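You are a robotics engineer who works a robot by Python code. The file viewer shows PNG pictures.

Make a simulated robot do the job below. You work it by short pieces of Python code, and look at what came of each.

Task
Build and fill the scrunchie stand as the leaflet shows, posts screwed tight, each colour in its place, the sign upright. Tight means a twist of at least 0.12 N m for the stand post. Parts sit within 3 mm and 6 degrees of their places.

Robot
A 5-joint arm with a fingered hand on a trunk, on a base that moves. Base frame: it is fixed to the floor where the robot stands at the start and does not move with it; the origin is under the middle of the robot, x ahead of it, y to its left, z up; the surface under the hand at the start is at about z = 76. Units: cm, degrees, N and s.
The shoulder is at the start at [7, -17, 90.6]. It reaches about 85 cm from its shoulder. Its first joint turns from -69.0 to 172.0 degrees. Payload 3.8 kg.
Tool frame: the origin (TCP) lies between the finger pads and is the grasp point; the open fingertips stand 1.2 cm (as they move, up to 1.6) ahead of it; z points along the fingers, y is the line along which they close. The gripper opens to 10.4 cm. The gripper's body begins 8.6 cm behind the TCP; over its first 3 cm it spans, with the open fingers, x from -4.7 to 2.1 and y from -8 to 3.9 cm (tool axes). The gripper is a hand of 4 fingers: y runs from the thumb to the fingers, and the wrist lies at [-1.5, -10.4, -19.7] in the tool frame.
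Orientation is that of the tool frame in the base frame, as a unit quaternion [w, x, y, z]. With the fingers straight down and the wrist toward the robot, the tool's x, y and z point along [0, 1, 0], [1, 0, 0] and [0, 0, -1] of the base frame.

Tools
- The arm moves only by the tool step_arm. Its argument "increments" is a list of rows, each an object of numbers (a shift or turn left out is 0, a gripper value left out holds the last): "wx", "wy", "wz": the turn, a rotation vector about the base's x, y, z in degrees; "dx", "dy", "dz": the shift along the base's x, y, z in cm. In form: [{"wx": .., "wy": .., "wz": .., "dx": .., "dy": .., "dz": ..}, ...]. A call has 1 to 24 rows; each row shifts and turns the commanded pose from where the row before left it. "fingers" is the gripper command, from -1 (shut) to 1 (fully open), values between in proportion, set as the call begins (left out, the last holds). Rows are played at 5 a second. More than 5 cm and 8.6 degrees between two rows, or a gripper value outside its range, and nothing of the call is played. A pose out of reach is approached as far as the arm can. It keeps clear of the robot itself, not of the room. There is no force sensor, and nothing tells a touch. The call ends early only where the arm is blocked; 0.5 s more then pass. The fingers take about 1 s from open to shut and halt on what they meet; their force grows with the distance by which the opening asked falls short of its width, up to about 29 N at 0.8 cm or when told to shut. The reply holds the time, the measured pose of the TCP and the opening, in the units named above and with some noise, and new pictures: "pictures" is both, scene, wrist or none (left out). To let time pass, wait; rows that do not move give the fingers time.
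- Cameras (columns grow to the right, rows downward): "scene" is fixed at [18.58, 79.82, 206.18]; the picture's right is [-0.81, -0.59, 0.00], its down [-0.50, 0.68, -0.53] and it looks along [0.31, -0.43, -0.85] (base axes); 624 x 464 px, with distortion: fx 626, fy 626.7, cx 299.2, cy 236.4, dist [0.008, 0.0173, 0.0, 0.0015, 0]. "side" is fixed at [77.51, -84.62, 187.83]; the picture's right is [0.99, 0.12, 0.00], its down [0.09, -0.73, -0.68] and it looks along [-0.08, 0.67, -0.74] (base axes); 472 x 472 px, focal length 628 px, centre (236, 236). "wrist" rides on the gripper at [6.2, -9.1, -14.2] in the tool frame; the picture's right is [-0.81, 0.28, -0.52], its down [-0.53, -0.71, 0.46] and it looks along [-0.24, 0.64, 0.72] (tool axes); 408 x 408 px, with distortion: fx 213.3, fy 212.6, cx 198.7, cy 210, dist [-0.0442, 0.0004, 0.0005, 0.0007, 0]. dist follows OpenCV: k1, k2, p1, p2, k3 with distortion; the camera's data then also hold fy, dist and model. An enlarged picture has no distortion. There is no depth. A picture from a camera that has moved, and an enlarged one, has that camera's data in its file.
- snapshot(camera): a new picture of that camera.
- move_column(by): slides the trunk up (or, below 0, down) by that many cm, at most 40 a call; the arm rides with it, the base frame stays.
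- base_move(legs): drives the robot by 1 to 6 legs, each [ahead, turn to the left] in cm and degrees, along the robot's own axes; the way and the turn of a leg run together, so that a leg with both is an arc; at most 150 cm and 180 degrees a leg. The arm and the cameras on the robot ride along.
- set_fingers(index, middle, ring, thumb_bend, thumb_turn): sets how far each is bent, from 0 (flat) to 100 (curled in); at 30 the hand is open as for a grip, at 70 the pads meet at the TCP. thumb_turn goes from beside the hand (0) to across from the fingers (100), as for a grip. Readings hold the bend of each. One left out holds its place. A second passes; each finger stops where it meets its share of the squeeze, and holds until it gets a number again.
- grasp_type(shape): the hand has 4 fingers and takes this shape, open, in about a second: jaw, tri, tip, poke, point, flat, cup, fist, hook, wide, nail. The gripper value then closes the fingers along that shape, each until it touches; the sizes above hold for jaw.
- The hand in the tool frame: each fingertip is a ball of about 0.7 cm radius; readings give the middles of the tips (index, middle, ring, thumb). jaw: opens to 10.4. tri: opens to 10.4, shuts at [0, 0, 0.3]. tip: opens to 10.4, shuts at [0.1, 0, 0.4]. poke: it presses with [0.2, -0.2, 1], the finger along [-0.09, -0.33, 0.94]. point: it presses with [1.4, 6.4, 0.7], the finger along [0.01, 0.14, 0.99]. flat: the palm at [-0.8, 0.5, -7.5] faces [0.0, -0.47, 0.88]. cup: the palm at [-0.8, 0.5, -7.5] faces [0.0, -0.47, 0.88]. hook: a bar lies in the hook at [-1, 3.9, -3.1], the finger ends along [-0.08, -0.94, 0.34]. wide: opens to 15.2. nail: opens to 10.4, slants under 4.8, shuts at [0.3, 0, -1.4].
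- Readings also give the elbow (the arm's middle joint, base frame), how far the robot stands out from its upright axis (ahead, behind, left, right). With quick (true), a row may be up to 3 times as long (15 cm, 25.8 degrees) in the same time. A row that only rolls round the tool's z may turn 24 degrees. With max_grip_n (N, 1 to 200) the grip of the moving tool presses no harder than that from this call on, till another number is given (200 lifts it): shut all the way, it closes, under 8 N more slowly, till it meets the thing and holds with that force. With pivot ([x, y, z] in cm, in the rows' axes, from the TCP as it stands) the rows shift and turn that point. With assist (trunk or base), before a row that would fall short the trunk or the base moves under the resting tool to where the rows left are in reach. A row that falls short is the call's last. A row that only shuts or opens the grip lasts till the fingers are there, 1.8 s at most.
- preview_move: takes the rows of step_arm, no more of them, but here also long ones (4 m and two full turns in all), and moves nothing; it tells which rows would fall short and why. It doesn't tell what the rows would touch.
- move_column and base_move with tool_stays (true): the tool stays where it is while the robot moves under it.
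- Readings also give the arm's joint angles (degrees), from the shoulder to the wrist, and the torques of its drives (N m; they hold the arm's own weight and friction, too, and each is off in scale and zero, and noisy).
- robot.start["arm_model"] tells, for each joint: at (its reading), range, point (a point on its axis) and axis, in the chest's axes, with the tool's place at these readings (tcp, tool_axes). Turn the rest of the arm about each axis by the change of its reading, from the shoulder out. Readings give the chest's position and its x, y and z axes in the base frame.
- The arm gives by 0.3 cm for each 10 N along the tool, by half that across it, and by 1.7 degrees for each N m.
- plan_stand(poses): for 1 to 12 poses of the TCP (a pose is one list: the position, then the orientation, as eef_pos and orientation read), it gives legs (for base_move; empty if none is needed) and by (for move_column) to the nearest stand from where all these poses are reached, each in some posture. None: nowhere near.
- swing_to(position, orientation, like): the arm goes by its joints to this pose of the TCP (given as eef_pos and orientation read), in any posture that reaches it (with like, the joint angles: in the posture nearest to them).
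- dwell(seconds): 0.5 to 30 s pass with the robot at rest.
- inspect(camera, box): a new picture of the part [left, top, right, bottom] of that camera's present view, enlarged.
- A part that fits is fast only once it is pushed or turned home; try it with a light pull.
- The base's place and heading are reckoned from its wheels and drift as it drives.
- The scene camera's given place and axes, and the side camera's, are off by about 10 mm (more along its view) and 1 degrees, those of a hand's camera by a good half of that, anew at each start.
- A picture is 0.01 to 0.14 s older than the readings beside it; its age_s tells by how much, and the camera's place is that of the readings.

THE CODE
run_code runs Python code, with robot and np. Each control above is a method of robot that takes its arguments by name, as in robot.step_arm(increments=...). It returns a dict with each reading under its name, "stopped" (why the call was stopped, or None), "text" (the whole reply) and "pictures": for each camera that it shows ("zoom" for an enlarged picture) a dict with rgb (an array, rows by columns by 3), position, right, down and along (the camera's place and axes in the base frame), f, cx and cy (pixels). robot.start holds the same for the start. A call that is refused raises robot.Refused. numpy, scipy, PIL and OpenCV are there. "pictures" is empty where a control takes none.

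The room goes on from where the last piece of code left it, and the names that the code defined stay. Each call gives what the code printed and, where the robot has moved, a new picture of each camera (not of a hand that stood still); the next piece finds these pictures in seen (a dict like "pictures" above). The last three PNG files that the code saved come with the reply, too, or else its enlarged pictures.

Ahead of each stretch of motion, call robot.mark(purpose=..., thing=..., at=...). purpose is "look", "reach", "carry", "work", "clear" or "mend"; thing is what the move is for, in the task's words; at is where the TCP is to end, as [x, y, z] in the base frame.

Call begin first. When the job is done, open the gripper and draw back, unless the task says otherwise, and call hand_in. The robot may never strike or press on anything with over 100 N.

Request:
begin()

```text
The code runs in /workdir/runs/start0.
t: 0.0
eef_pos: [58.51, -12.6, 117.34]
orientation: [0.0, 0.707, 0.708, 0.0]
finger_gap: 10.35
shape: jaw
bend: [30.0, 30.0, 30.0, 30.0, 97.0]
fingertips: [[0.65, 5.75, 0.3], [-1.06, 5.86, 0.39], [-2.85, 5.92, -0.01], [-0.03, -5.91, 0.2]]
joint angles: [127.2, -2.7, 0.0, 24.9, 0.0, -115.2, 2.7]
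joint torques: [14.76, -0.26, 0.12, 3.59, -0.07, 0.6, 0.12]
elbow: [32.15, -15.21, 113.39]
trunk travel left (down, up): [-35.8, 58.2]
robot x, y, heading: [-0.03, 0.18, -0.1]
stands out: [66.1, 27.2, 30.9, 30.9]
chest position: [-0.01, -0.13, 90.75]
chest axes: [[1.0, 0.0, 0.0], [0.0, 1.0, 0.0001], [0.0, -0.0001, 1.0]]
at 0 s; pictures: scene, wrist, side
```

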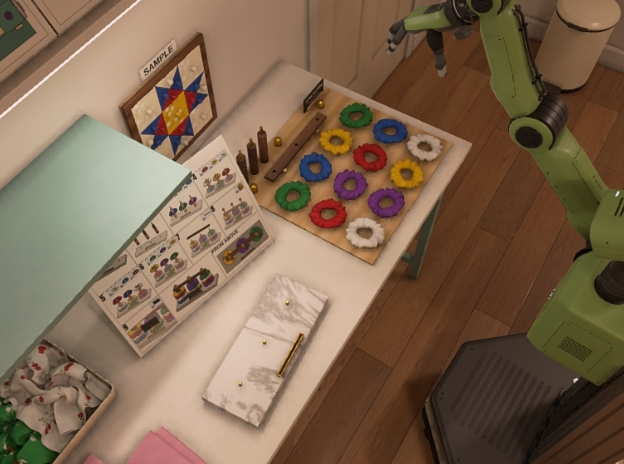

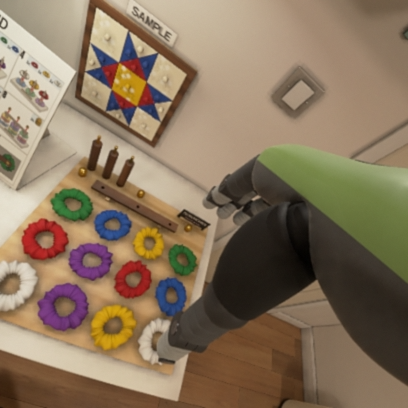

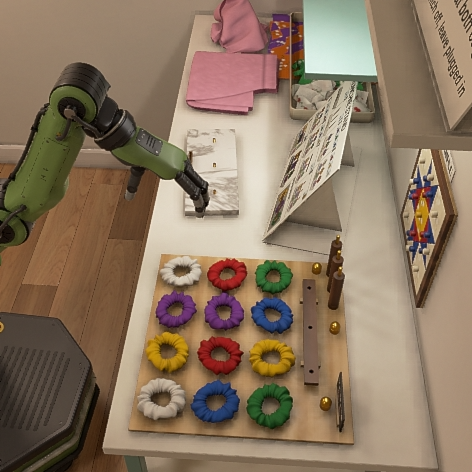

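```python
print(robot.start.keys())
print(robot.start['arm_model'])
r=robot.inspect(camera="scene", box=[85,130,285,360])
print(r.keys(), r['pictures']['zoom'].keys(), r['pictures']['zoom']['rgb'].shape)
print(r['text'])
```

```text
dict_keys(['stopped', 'text', 't', 'eef_pos', 'orientation', 'finger_gap', 'shape', 'bend', 'fingertips', 'joint angles', 'joint torques', 'elbow', 'trunk travel left (down, up)', 'robot x, y, heading', 'stands out', 'chest position', 'chest axes', 'pictures', 'arm_model'])
{'at': [127.21, -2.71, 0.0, 24.95, 0.0, -115.17, 2.7], 'range': [[-66.0, 170.0], [-23.0, 147.0], [0.0, 0.0], [2.0, 144.0], [0.0, 0.0], [-115.0, 115.0], [-172.0, 172.0]], 'point': [[7.0, -10.03, 0.01], [7.0, -16.95, 0.01], [15.1, -16.47, 6.16], [32.21, -15.34, 22.88], [39.06, -14.89, 29.51], [48.04, -14.07, 46.55], [51.35, -14.07, 42.15]], 'axis': [[0.0, -1.0, 0.0001], [0.6048, -0.0001, -0.7963], [0.0, 0.0, 0.0], [0.0376, -0.9989, 0.0287], [0.0, 0.0, 0.0], [0.0376, -0.9989, 0.0287], [0.6018, -0.0003, -0.7986]], 'slides': [False, False, False, False, False, False, False], 'tcp': [58.49, -12.57, 26.82], 'tool_axes': [[0.0, 1.0, -0.0003], [1.0, 0.0, 0.0], [0.0, -0.0003, -1.0]]}
dict_keys(['stopped', 'text', '2.00 times; it has an f, cx and cy of its own', 'pictures']) dict_keys(['position', 'right', 'down', 'along', 'f', 'cx', 'cy', 'age_s', 'rgb']) (458, 624, 3)
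2.00 times; it has an f, cx and cy of its own
at 0 s; pictures: 002_zoom.png
```

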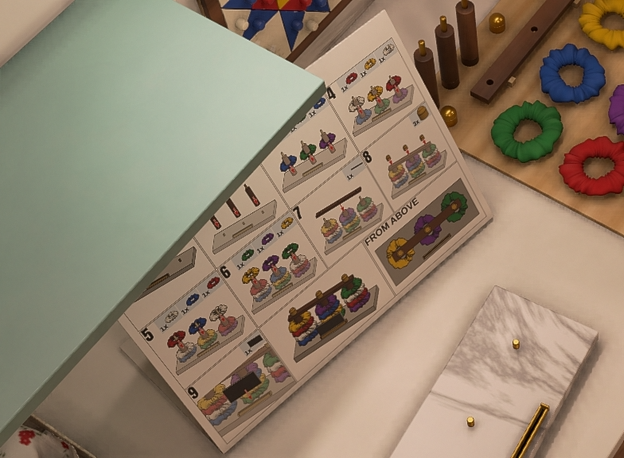

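```python
from PIL import Image
import cv2
def z(cam, box, name=None):
    r=robot.inspect(camera=cam, box=box); p=r['pictures']['zoom']
    if name: Image.fromarray(p['rgb']).save(name)
    return p
a=z("scene",[160,135,260,215],'a.png')
b=z("scene",[95,215,200,305],'b.png')
c=z("scene",[165,200,275,300],'c.png')
```

```text
at 0 s; pictures: a.png, b.png, c.png
```

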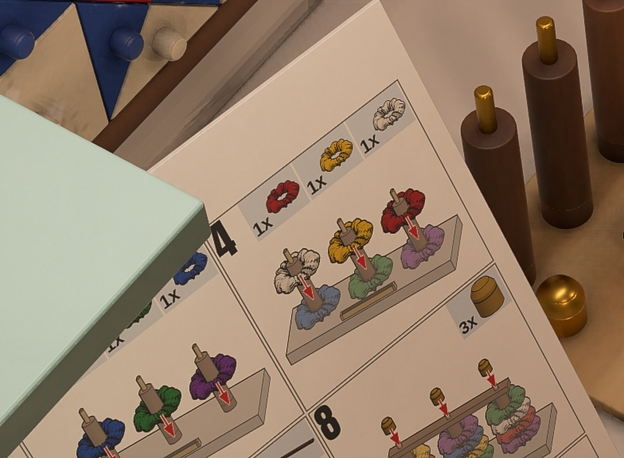

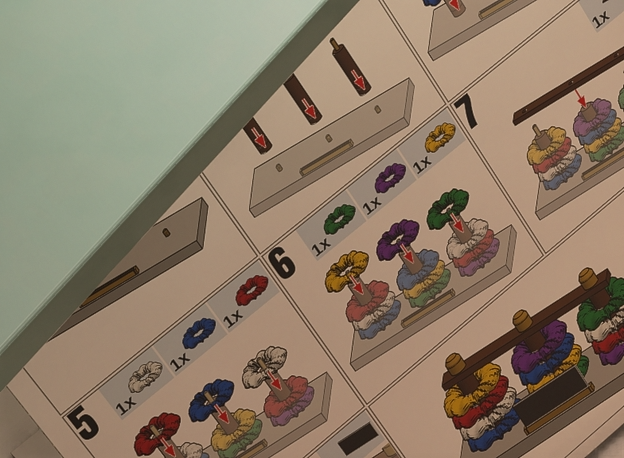

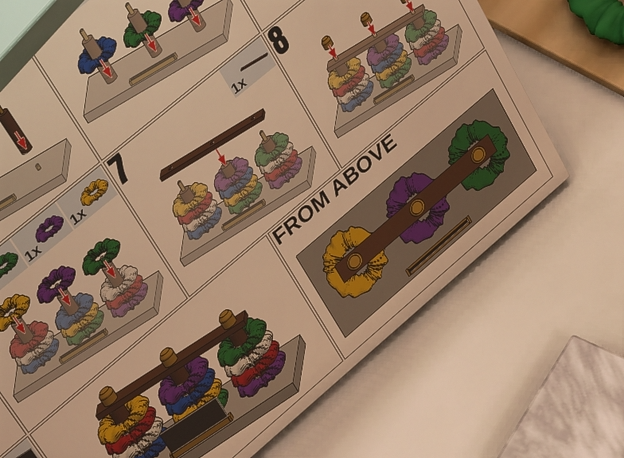

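```python
a=z("scene",[105,290,205,360],'a.png')
b=z("side",[255,70,375,260],'b.png')
c=z("wrist",[0,0,130,200],'c.png')
```

```text
at 0 s; pictures: a.png, b.png, c.png
```

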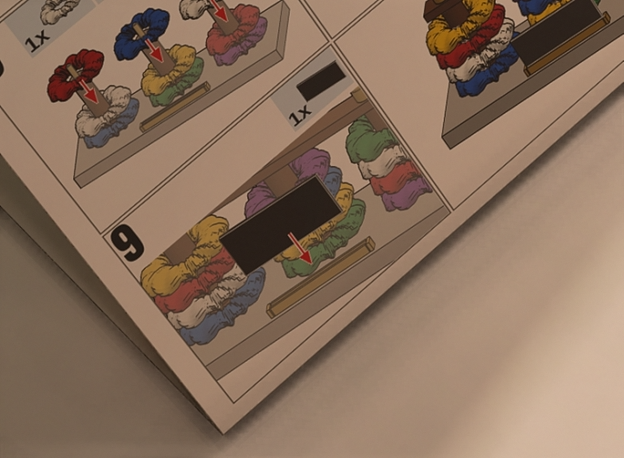

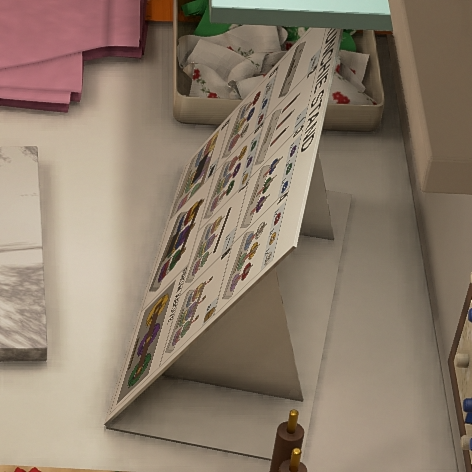

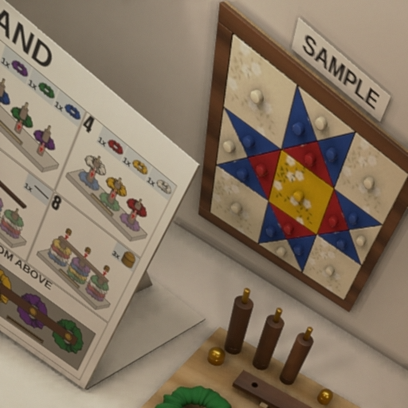

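```python
a=z("scene",[225,70,345,200],'a.png')
b=z("side",[285,225,365,345],'b.png')
c=z("side",[285,335,375,445],'c.png')
```

```text
at 0 s; pictures: a.png, b.png, c.png
```

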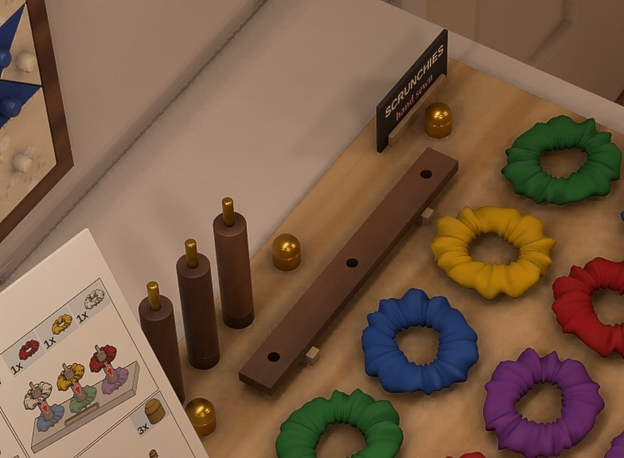

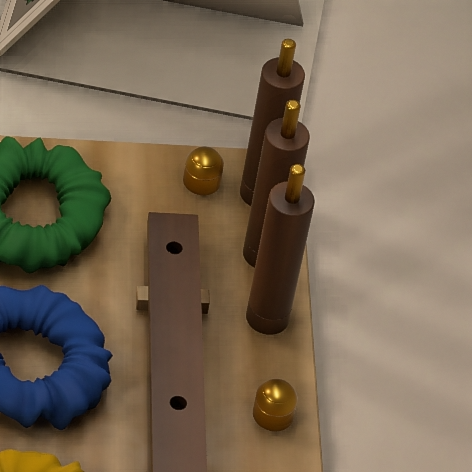

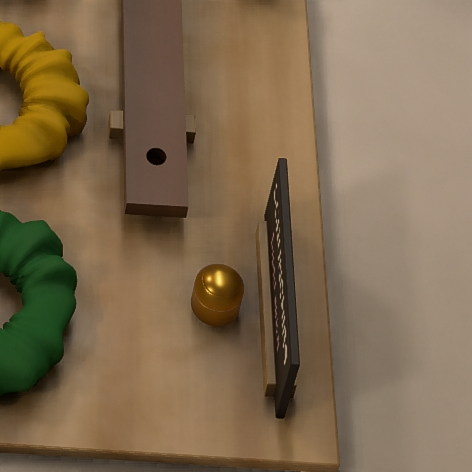

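```python
a=z("scene",[195,265,335,435],'a.png')
b=z("side",[165,120,260,225],'b.png')
c=z("scene",[240,320,320,395],'c.png')
for k,p in robot.start['pictures'].items():
    print(k,{kk:vv for kk,vv in p.items() if kk!='rgb'})
print({kk:vv for kk,vv in c.items() if kk!='rgb'})
```

```text
scene {'position': array([ 18.58,  79.82, 206.18]), 'right': array([-0.8063, -0.5915,  0.    ]), 'down': array([-0.502 ,  0.6843, -0.5289]), 'along': array([ 0.3128, -0.4265, -0.8487]), 'f': 626.0, 'cx': 299.2, 'cy': 236.4, 'fy': 626.7, 'dist': array([0.008 , 0.0173, 0.    , 0.0015, 0.    ]), 'model': 'radial', 'age_s': 0.072}
wrist {'position': array([ 49.42,  -6.36, 131.67]), 'right': array([ 0.2747, -0.8108,  0.517 ]), 'down': array([-0.7144, -0.5319, -0.4546]), 'along': array([ 0.6435, -0.2445, -0.7253]), 'f': 213.3, 'cx': 198.7, 'cy': 210.0, 'fy': 212.6, 'dist': array([-0.0442,  0.0004,  0.0005,  0.0007,  0.    ]), 'model': 'radial', 'age_s': 0.028}
side {'position': array([ 77.51, -84.62, 187.83]), 'right': array([0.9922, 0.125 , 0.    ]), 'down': array([ 0.0921, -0.7315, -0.6756]), 'along': array([-0.0844,  0.6703, -0.7373]), 'f': 627.7, 'cx': 236.0, 'cy': 236.0, 'age_s': 0.067}
{'position': array([ 18.58,  79.82, 206.18]), 'right': array([-0.8063, -0.5915,  0.    ]), 'down': array([-0.502 ,  0.6843, -0.5289]), 'along': array([ 0.3128, -0.4265, -0.8487]), 'f': 3831.4, 'cx': 429.7, 'cy': -510.8, 'age_s': 0.072}
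at 0 s; pictures: a.png, b.png, c.png
```

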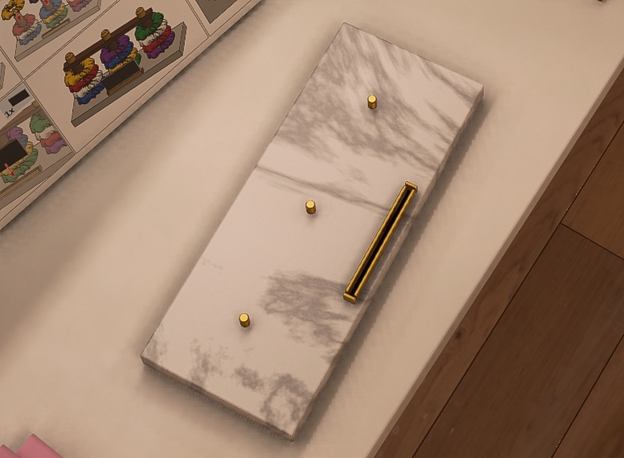

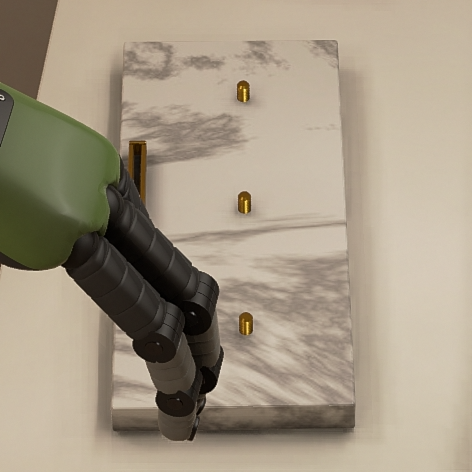

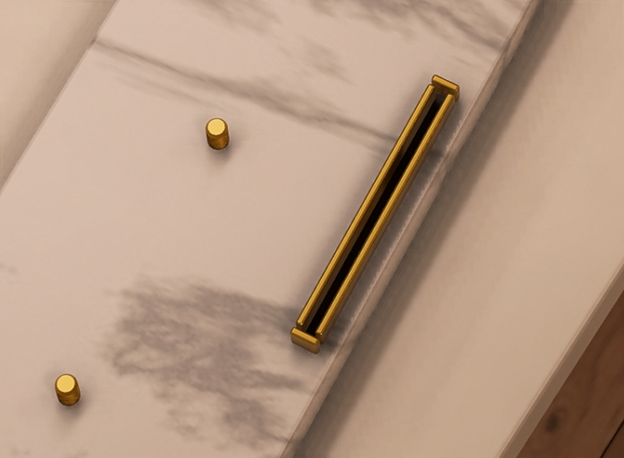

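```python
import numpy as np
from scipy.spatial.transform import Rotation as Rot
np.set_printoptions(precision=3,suppress=True)
def ray(p,u,v):
    fy=p.get('fy',p['f'])
    x=(u-p['cx'])/p['f']; y=(v-p['cy'])/fy
    if 'dist' in p:
        K=np.array([[p['f'],0,p['cx']],[0,fy,p['cy']],[0,0,1]])
        x,y=cv2.undistortPoints(np.array([[[u,v]]],float),K,np.array(p['dist'],float))[0,0]
    d=np.array(p['right'])*x+np.array(p['down'])*y+np.array(p['along'])
    return np.array(p['position'],float),d/np.linalg.norm(d)
def onz(p,u,v,zz):
    o,d=ray(p,u,v); return o+d*(zz-o[2])/d[2]
def tri(*rs):
    A=np.zeros((3,3));b=np.zeros(3)
    for o,d in rs:
        M=np.eye(3)-np.outer(d,d);A+=M;b+=M@o
    x=np.linalg.solve(A,b)
    return x,[round(float(np.linalg.norm(np.cross(x-o,d))),2) for o,d in rs]
def proj(p,X):
    X=np.array(X,float)-p['position']
    c=np.array([X@p['right'],X@p['down'],X@p['along']])
    fy=p.get('fy',p['f'])
    if 'dist' in p:
        K=np.array([[p['f'],0,p['cx']],[0,fy,p['cy']],[0,0,1]])
        return cv2.projectPoints(c[None],np.zeros(3),np.zeros(3),K,np.array(p['dist'],float))[0][0,0]
    return np.array([p['cx']+p['f']*c[0]/c[2],p['cy']+fy*c[1]/c[2]])
S0=robot.start['pictures']
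a=z("side",[300,75,365,150],'a.png')
b=z("side",[285,110,360,190],'b.png')
c=z("scene",[85,220,165,300],'c.png')
```

```text
at 0 s; pictures: a.png, b.png, c.png
```

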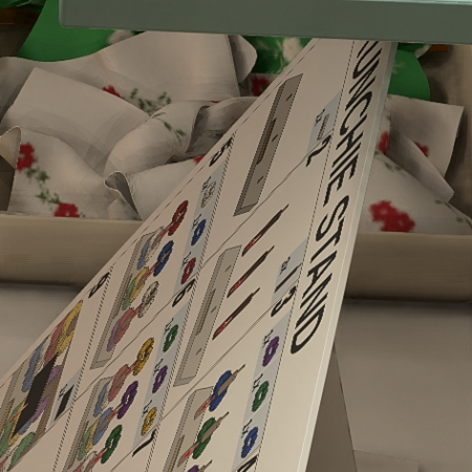

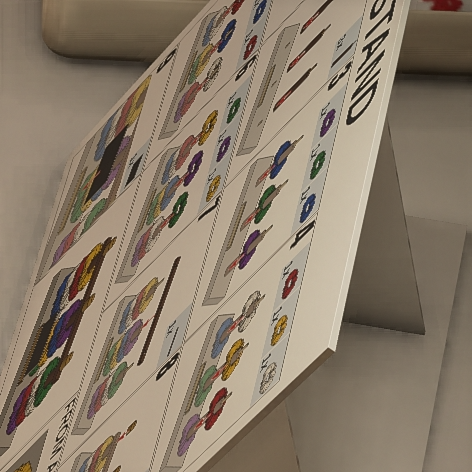

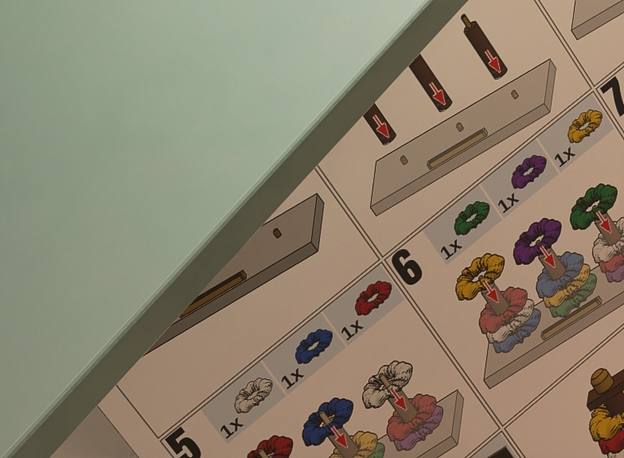

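```python
Z={}
Z['post_sc']=z("scene",[225,115,295,200],'a.png')
Z['post_sd']=z("side",[295,230,375,320],'b.png')
Z['post_wr']=z("wrist",[70,125,150,205],'c.png')
```

```text
at 0 s; pictures: a.png, b.png, c.png
```

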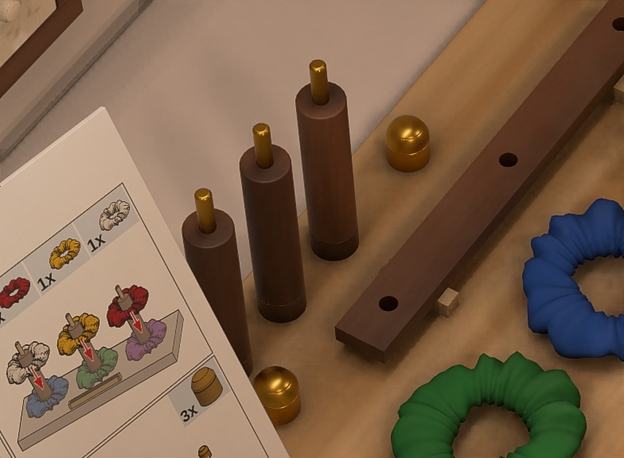

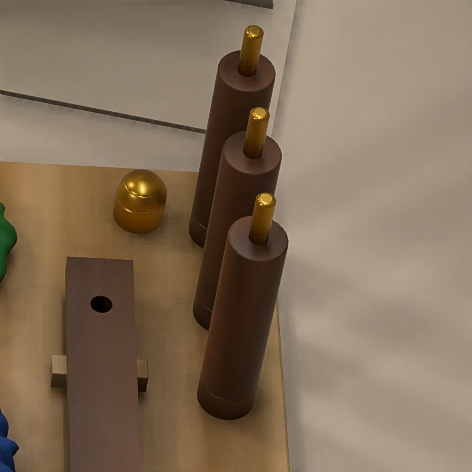

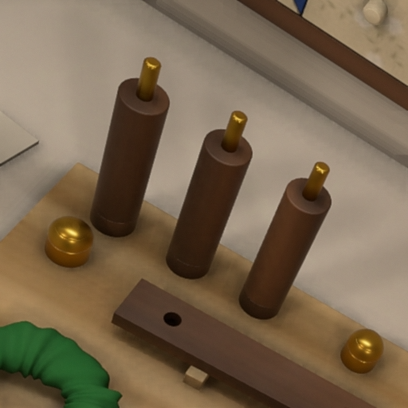

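```python
obs={} # name -> list of (picture key, u, v)
def add(n,k,u,v): obs.setdefault(n,[]).append((k,u,v))
for n,(sc,sd,wr) in dict(pinA=((202.5,194),(254,31),(151.5,62)),pinB=((261,129),(259.5,113),(238.5,116)),pinC=((317.5,65),(265.5,199),(322,167)),
   hole1=((388,303),(101,304),(172,319))).items():
    add(n,'post_sc',*sc);add(n,'post_sd',*sd);add(n,'post_wr',*wr)
for n,o in obs.items():
    rs=[ray(Z[k],u,v) for k,u,v in o]
    print(n,tri(*rs),tri(*rs[:2]),tri(rs[0],rs[2]),tri(rs[1],rs[2]))
Z['sign_sc']=z("scene",[280,72,370,140],'a.png')
Z['sign_sd']=z("side",[290,360,372,450],'b.png')
Z['sign_wr']=z("wrist",[140,180,225,265],'c.png')
```

```text
pinA (array([88.284,  9.706, 88.822]), [0.45, 1.17, 1.48]) (array([88.171,  9.177, 87.841]), [0.16, 0.16]) (array([87.531, 10.333, 90.431]), [0.64, 0.64]) (array([88.539,  9.773, 88.845]), [1.31, 1.31])
pinB (array([88.587,  5.163, 88.781]), [0.46, 1.09, 1.43]) (array([88.436,  4.65 , 87.876]), [0.14, 0.14]) (array([87.784,  5.844, 90.416]), [0.63, 0.63]) (array([88.856,  5.23 , 88.8  ]), [1.25, 1.25])
pinC (array([88.91 ,  0.598, 88.765]), [0.47, 1.02, 1.38]) (array([88.722,  0.114, 87.926]), [0.13, 0.13]) (array([88.071,  1.344, 90.418]), [0.63, 0.63]) (array([89.17 ,  0.638, 88.813]), [1.19, 1.19])
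hole1 (array([83.343,  3.259, 77.751]), [0.46, 1.05, 1.42]) (array([83.097,  2.674, 77.02 ]), [0.15, 0.15]) (array([82.607,  3.99 , 79.682]), [0.62, 0.62]) (array([83.7  ,  3.538, 77.395]), [1.21, 1.21])
at 0 s; pictures: a.png, b.png, c.png
```

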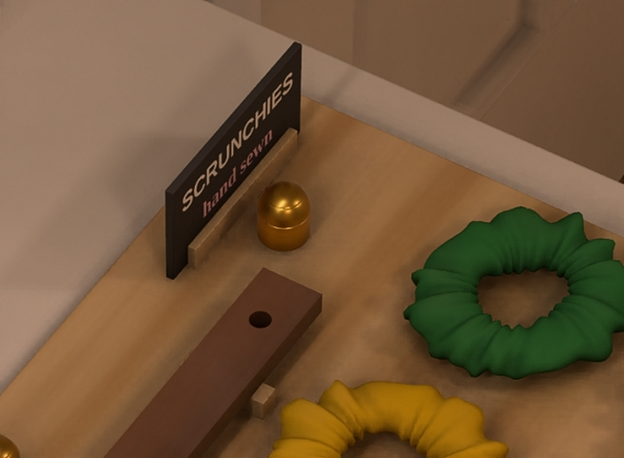

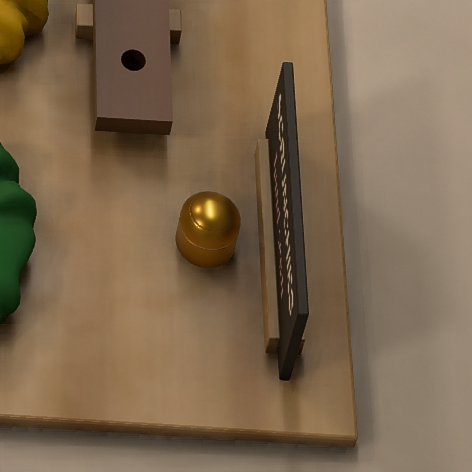

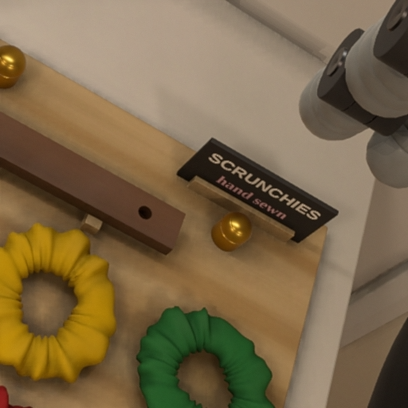

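```python
Z['h0_sc']=z("scene",[372,8,472,84],'a.png')
Z['h0_sd']=z("side",[118,135,218,235],'b.png')
Z['h0_wr']=z("wrist",[140,170,300,380],'c.png')
def pose(r): 
    q=r['orientation']; return np.array(r['eef_pos'],float),Rot.from_quat([q[1],q[2],q[3],q[0]]).as_matrix()
P,R=pose(robot.start)
for k in ['h0_sc','h0_sd','h0_wr']:
    print(k,[proj(Z[k],P+R@np.array(t)).round(1).tolist() for t in robot.start['fingertips']])
```

```text
h0_sc [[83.4, 245.5], [106.9, 218.5], [134.4, 179.8], [393.0, 375.0]]
h0_sd [[439.0, 286.2], [434.7, 323.0], [428.1, 351.8], [102.5, 268.8]]
h0_wr [[181.5, 57.6], [205.8, 73.8], [235.4, 86.8], [118.4, 292.7]]
at 0 s; pictures: a.png, b.png, c.png
```

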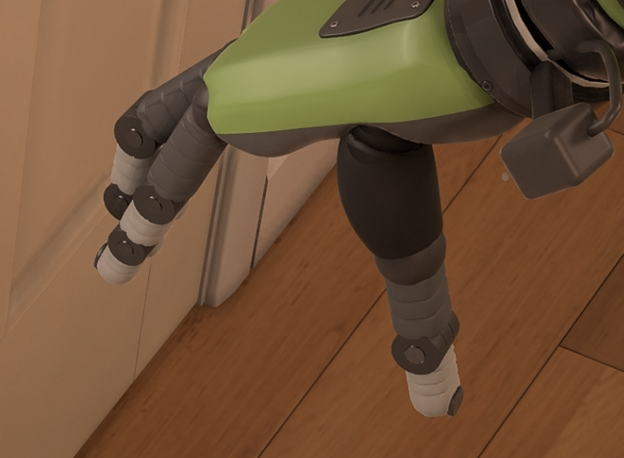

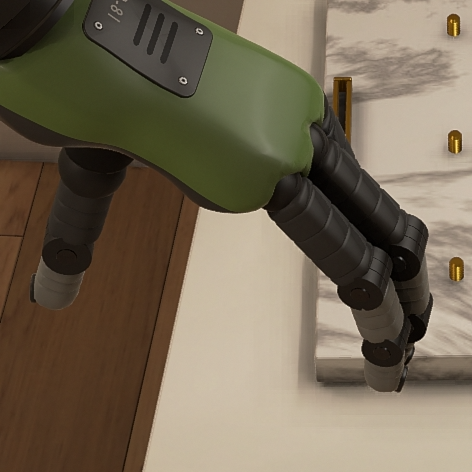

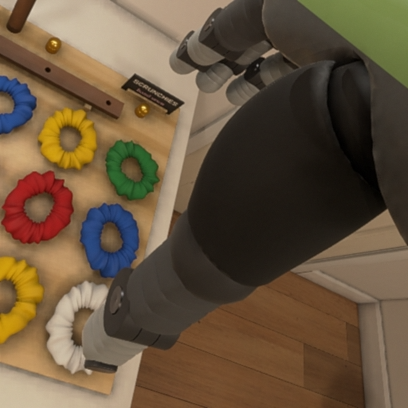

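```python
import time, pickle
SZ={'scene':(624,464),'side':(472,472),'wrist':(408,408)}
def mosaic(cam,box,scale=6):
    W,H=SZ[cam]; tw,th=int(W/scale),int(H/scale)
    l,t,r,b=box
    tiles=[]
    nx=int(np.ceil((r-l-tw)/(tw-8)))+1 if r-l>tw else 1
    ny=int(np.ceil((b-t-th)/(th-8)))+1 if b-t>th else 1
    for y in np.linspace(t,max(t,b-th),ny):
        for x in np.linspace(l,max(l,r-tw),nx):
            x0=int(min(round(x),W-tw));y0=int(min(round(y),H-th))
            tiles.append(robot.inspect(camera=cam,box=[x0,y0,x0+tw,y0+th])['pictures']['zoom'])
    f=S0[cam]['f']*scale
    cx=(S0[cam]['cx']-l)*scale; cy=(S0[cam]['cy']-t)*scale
    ow,oh=int((r-l)*scale),int((b-t)*scale)
    acc=np.zeros((oh,ow,3),np.float32); ws=np.zeros((oh,ow),np.float32)
    for p in tiles:
        s=f/p['f']; M=np.array([[s,0,cx-s*p['cx']],[0,s,cy-s*p['cy']]])
        h,w=p['rgb'].shape[:2]
        wt=np.minimum.outer(np.minimum(np.arange(h),np.arange(h)[::-1]),np.minimum(np.arange(w),np.arange(w)[::-1])).astype(np.float32)
        wt=np.clip(wt-1,0,30)+1e-3
        wi=cv2.warpAffine(wt,M,(ow,oh))
        acc+=cv2.warpAffine(p['rgb'].astype(np.float32),M,(ow,oh),flags=cv2.INTER_CUBIC,borderMode=cv2.BORDER_REPLICATE)*wi[...,None]; ws+=wi
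    img=np.clip(acc/np.maximum(ws,1e-6)[...,None],0,255).astype(np.uint8)
    p=tiles[0]
    return dict(rgb=img,f=f,cx=cx,cy=cy,position=p['position'],right=p['right'],down=p['down'],along=p['along'],cam=cam)
t0=time.time()
Z['M_sc']=mosaic('scene',[130,0,500,440])
print(time.time()-t0)
Z['M_sd']=mosaic('side',[90,90,440,472])
print(time.time()-t0)
Z['M_wr']=mosaic('wrist',[0,100,240,408],4)
print(time.time()-t0)
for k in ['M_sc','M_sd','M_wr']:
    Image.fromarray(Z[k]['rgb']).save(k+'.jpg',quality=95); print(Z[k]['rgb'].shape)
import os; print(os.getcwd())
```

```text
37.385679721832275
70.01864409446716
76.80681324005127
(2640, 2220, 3)
(2292, 2100, 3)
(1232, 960, 3)
/workdir/runs/start0
at 0 s; pictures: 094_zoom.png, 095_zoom.png, 096_zoom.png
```

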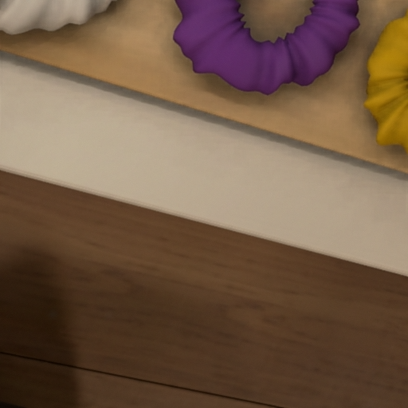

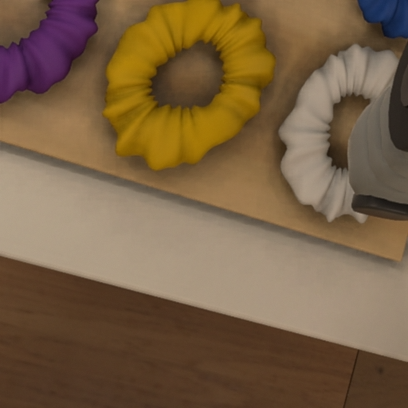

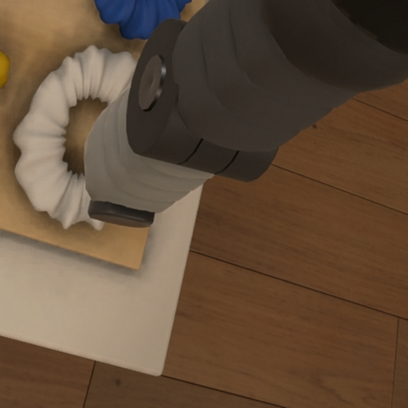

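View /workdir/runs/start0/M_sc.jpg

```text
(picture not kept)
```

View /workdir/runs/start0/M_sd.jpg

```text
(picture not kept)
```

View /workdir/runs/start0/M_wr.jpg

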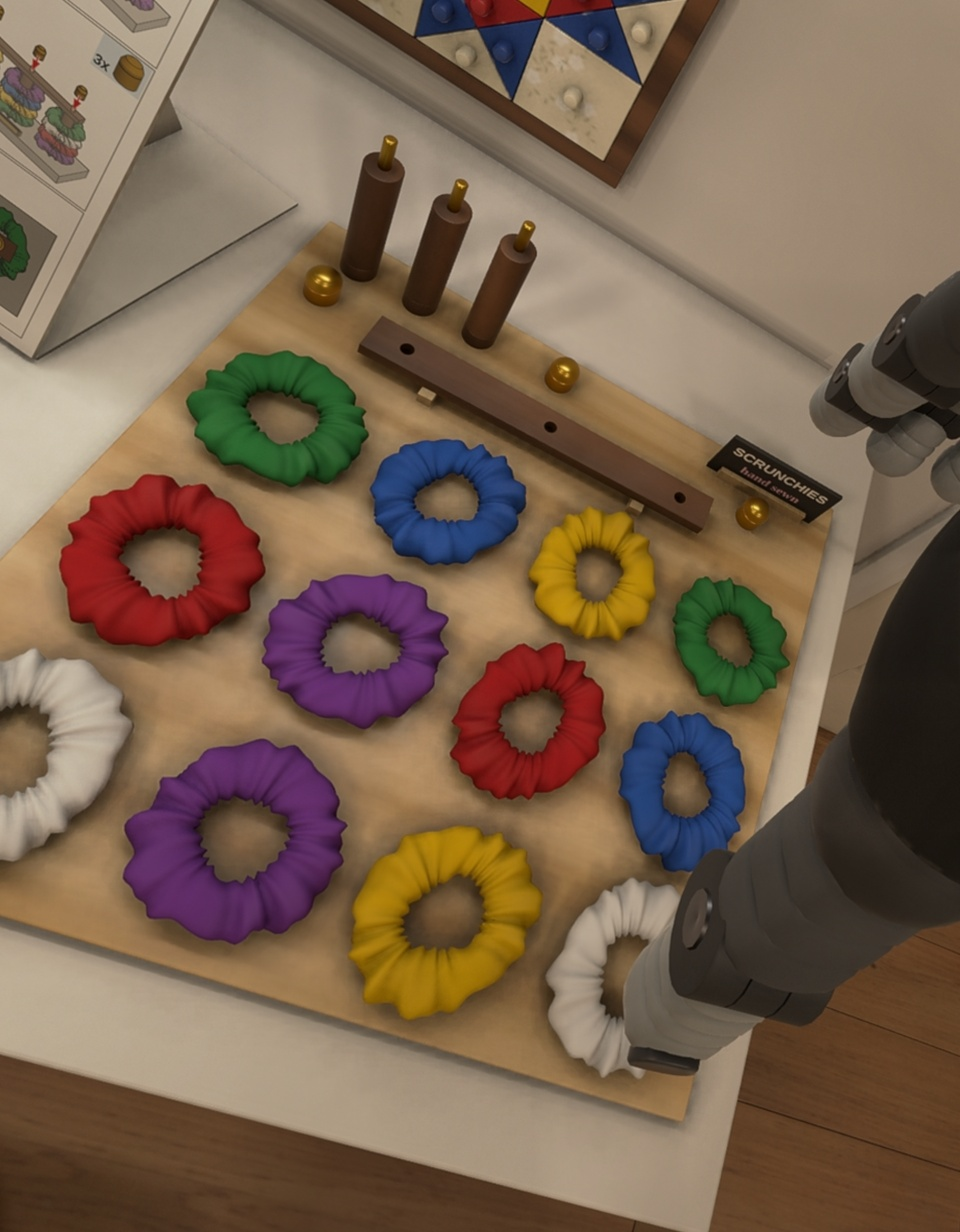

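```python
from PIL import ImageDraw
def crops(items,name,half=24,mag=4,cols=6):
    n=len(items); rows=(n+cols-1)//cols; s=2*half*mag
    out=Image.new('RGB',(cols*(s+4),rows*(s+4)),(0,0,0)); d=ImageDraw.Draw(out)
    for i,(lab,p,u,v) in enumerate(items):
        M=np.array([[mag,0,s/2-mag*u],[0,mag,s/2-mag*v]],float)
        im=cv2.warpAffine(p['rgb'],M,(s,s),flags=cv2.INTER_CUBIC)
        im=np.clip(255*(im/255.)**0.75,0,255).astype(np.uint8)
        x0,y0=(i%cols)*(s+4),(i//cols)*(s+4)
        out.paste(Image.fromarray(im),(x0,y0)); c=(x0+s/2,y0+s/2)
        for a,b in [(-14,-4),(4,14)]:
            d.line([c[0]+a,c[1],c[0]+b,c[1]],fill=(0,255,255)); d.line([c[0],c[1]+a,c[0],c[1]+b],fill=(0,255,255))
        d.text((x0+2,y0+2),lab,fill=(0,255,0))
    out.save(name)
ks,kd=2220/1764,2100/1847
sc=dict(pinA=(524,720),pinB=(575,662),pinC=(625,606),hole1=(687,817),hole2=(793,690),hole3=(893,570),studR=(749,1438),studM=(641,1624),studL=(524,1824),
 bFR=(701,1303),bNR=(946,1414),bNL=(609,2031),bFL=(341,1891),brdNL=(1156,1258),brdNR=(1536,683),tabNR=(1629,686),leaf=(436,644),signL=(827,480),signR=(920,375),
 bar1N=(683,860),bar1F=(641,839),bar3N=(936,552),bar3F=(897,534),q1=(304,648),q2=(352,339),q3=(374,451))
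sd=dict(pinA=(1311,771),pinB=(1317,853),pinC=(1323,940),hole1=(1157,1044),hole2=(1162,1252),hole3=(1168,1485),studL=(655,259),studM=(656,389),studR=(658,531),
 bNL=(514,207),bFL=(765,205),bFR=(786,632),bNR=(502,635),brdNL=(377,866),brdNR=(204,1794),brdFR=(1392,1865),tabNR=(66,1886),leaf=(1311,418),signL=(1324,1489),signR=(1339,1738),
 bar1N=(1123,998),bar1F=(1189,1001),bar3N=(1131,1543),bar3F=(1207,1547))
wr=dict(pinA=(390,139),pinB=(461,183),pinC=(529,225),hole1=(407,349),hole2=(550,427),hole3=(680,497),brdNR=(684,1120),brdFL=(331,222),signL=(737,436),signR=(842,497),
 bar1N=(359,347),bar1F=(383,317),bar3N=(703,527),bar3F=(714,499))
for k in ['q1','q2','q3']: sc.pop(k)
L={'M_sc':{k:np.array(v)*ks for k,v in sc.items()},'M_sd':{k:np.array(v)*kd for k,v in sd.items()},'M_wr':{k:np.array(v,float) for k,v in wr.items()}}
for k,nm in zip(L,'abc'):
    crops([(n,Z[k],*uv) for n,uv in L[k].items()],nm+'.png')
```

```text
at 0 s; pictures: a.png, b.png, c.png
```

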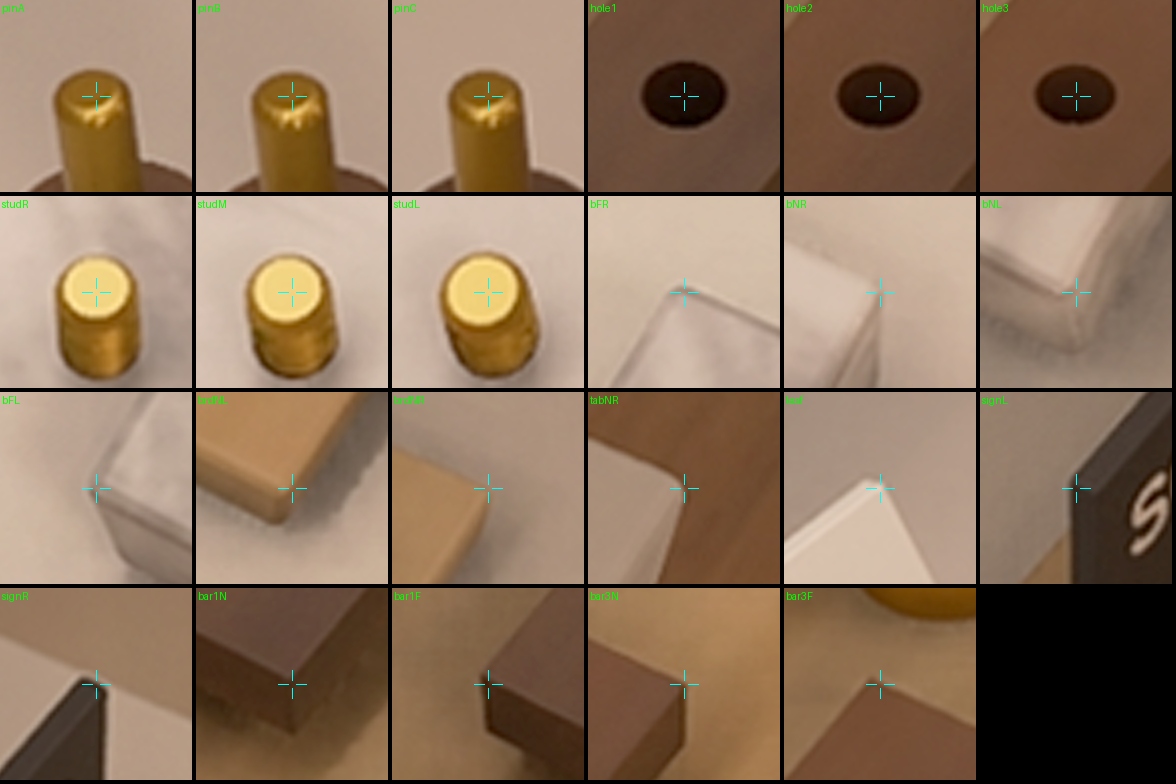

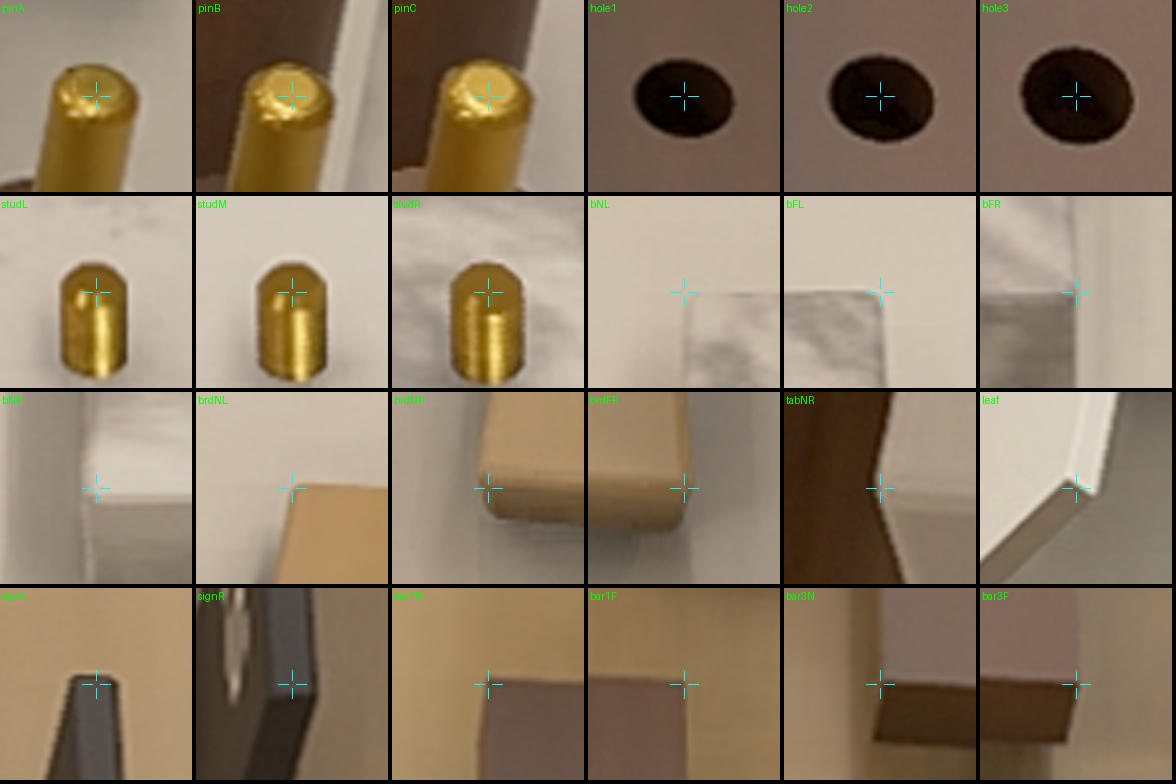

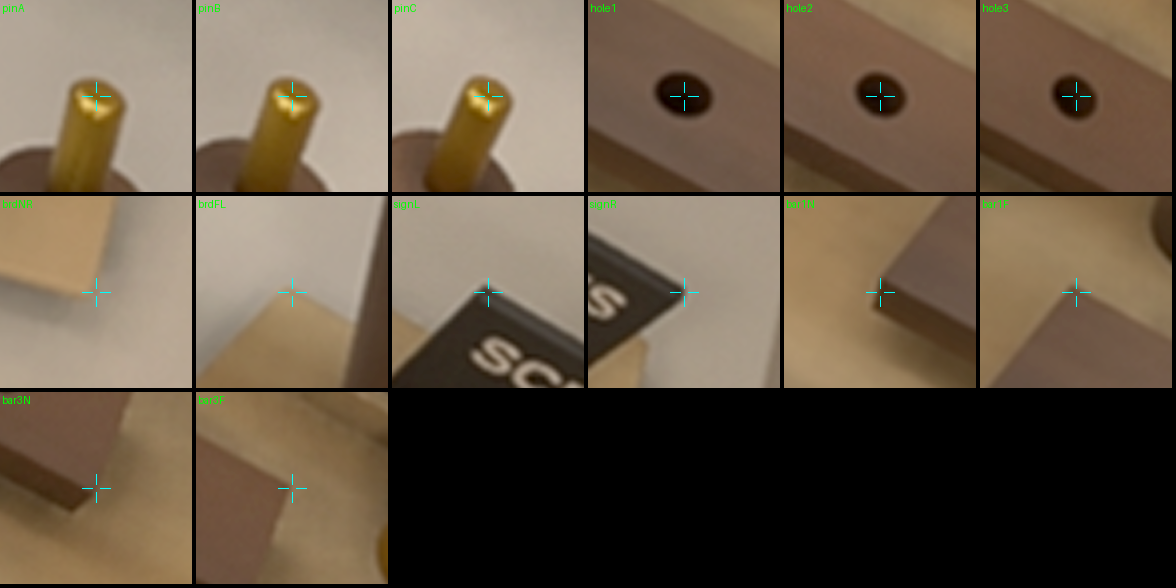

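```python
def adj(k,d,mag=4):
    for n,o in d.items(): L[k][n]=L[k][n]+np.array(o)/mag
adj('M_sc',dict(pinA=(-4,-3),pinB=(-3,-1),pinC=(-3,-2),hole1=(0,-1),hole2=(-2,0),hole3=(-1,-1),studR=(0,-4),studM=(-4,-3),studL=(-7,-2),bFR=(-2,-8),bNR=(0,-2),bNL=(-8,2),bFL=(-5,-3),brdNL=(-13,8),brdNR=(2,-4),tabNR=(0,-3),leaf=(-3,-3),signL=(6,0),signR=(0,-3),bar1N=(0,-6),bar1F=(-6,-6),bar3N=(2,-3),bar3F=(-3,-6)))
adj('M_sd',dict(pinA=(1,-10),pinB=(2,-10),pinC=(1,-13),hole1=(0,2),hole2=(2,3),hole3=(1,0),studL=(-2,-9),studM=(0,-8),studR=(-1,-8),bNL=(2,0),bFL=(0,-1),bFR=(0,0),bNR=(-12,4),brdNL=(2,-4),brdNR=(-8,-6),brdFR=(6,0),tabNR=(-3,-2),leaf=(5,0),signL=(-2,-8),signR=(0,8),bar1N=(-2,-4),bar1F=(0,-5),bar3N=(0,-1),bar3F=(3,1)))
adj('M_wr',dict(pinA=(2,-1),pinB=(3,-2),pinC=(1,-3),hole1=(0,-1),hole2=(1,-1),hole3=(-1,1),brdNR=(-3,6),brdFL=(-3,-2),signL=(0,-4),signR=(3,-2),bar1N=(0,-8),bar1F=(-3,0),bar3N=(-2,-5),bar3F=(0,0)))
for i in range(4):
    r=robot.snapshot(camera='wrist'); p=r['pictures']['wrist']; print(p['position'],p['right'],p['along'])
print(r.keys(), r['text'])
def crop(p,box,name,mag=2,grid=50,gam=0.75):
    l,t,r,b=[int(x) for x in box]
    M=np.array([[mag,0,-mag*l],[0,mag,-mag*t]],float)
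    im=cv2.warpAffine(p['rgb'],M,(int((r-l)*mag),int((b-t)*mag)),flags=cv2.INTER_CUBIC)
    im=Image.fromarray(np.clip(255*(im/255.)**gam,0,255).astype(np.uint8)); im.save(name); return im
crop(Z['M_sc'],[1500,0,2100,500],'a.png',2)
crop(Z['M_sd'],[150,200,750,800],'b.png',2)
```

```text
[ 49.42  -6.36 131.67] [ 0.275 -0.811  0.517] [ 0.643 -0.244 -0.725]
[ 49.42  -6.36 131.67] [ 0.275 -0.811  0.517] [ 0.643 -0.244 -0.725]
[ 49.42  -6.36 131.67] [ 0.275 -0.811  0.517] [ 0.643 -0.244 -0.725]
[ 49.42  -6.36 131.67] [ 0.275 -0.811  0.517] [ 0.643 -0.244 -0.725]
dict_keys(['stopped', 'text', 'taken', 'pictures']) taken
at 0 s; pictures: a.png, b.png
```

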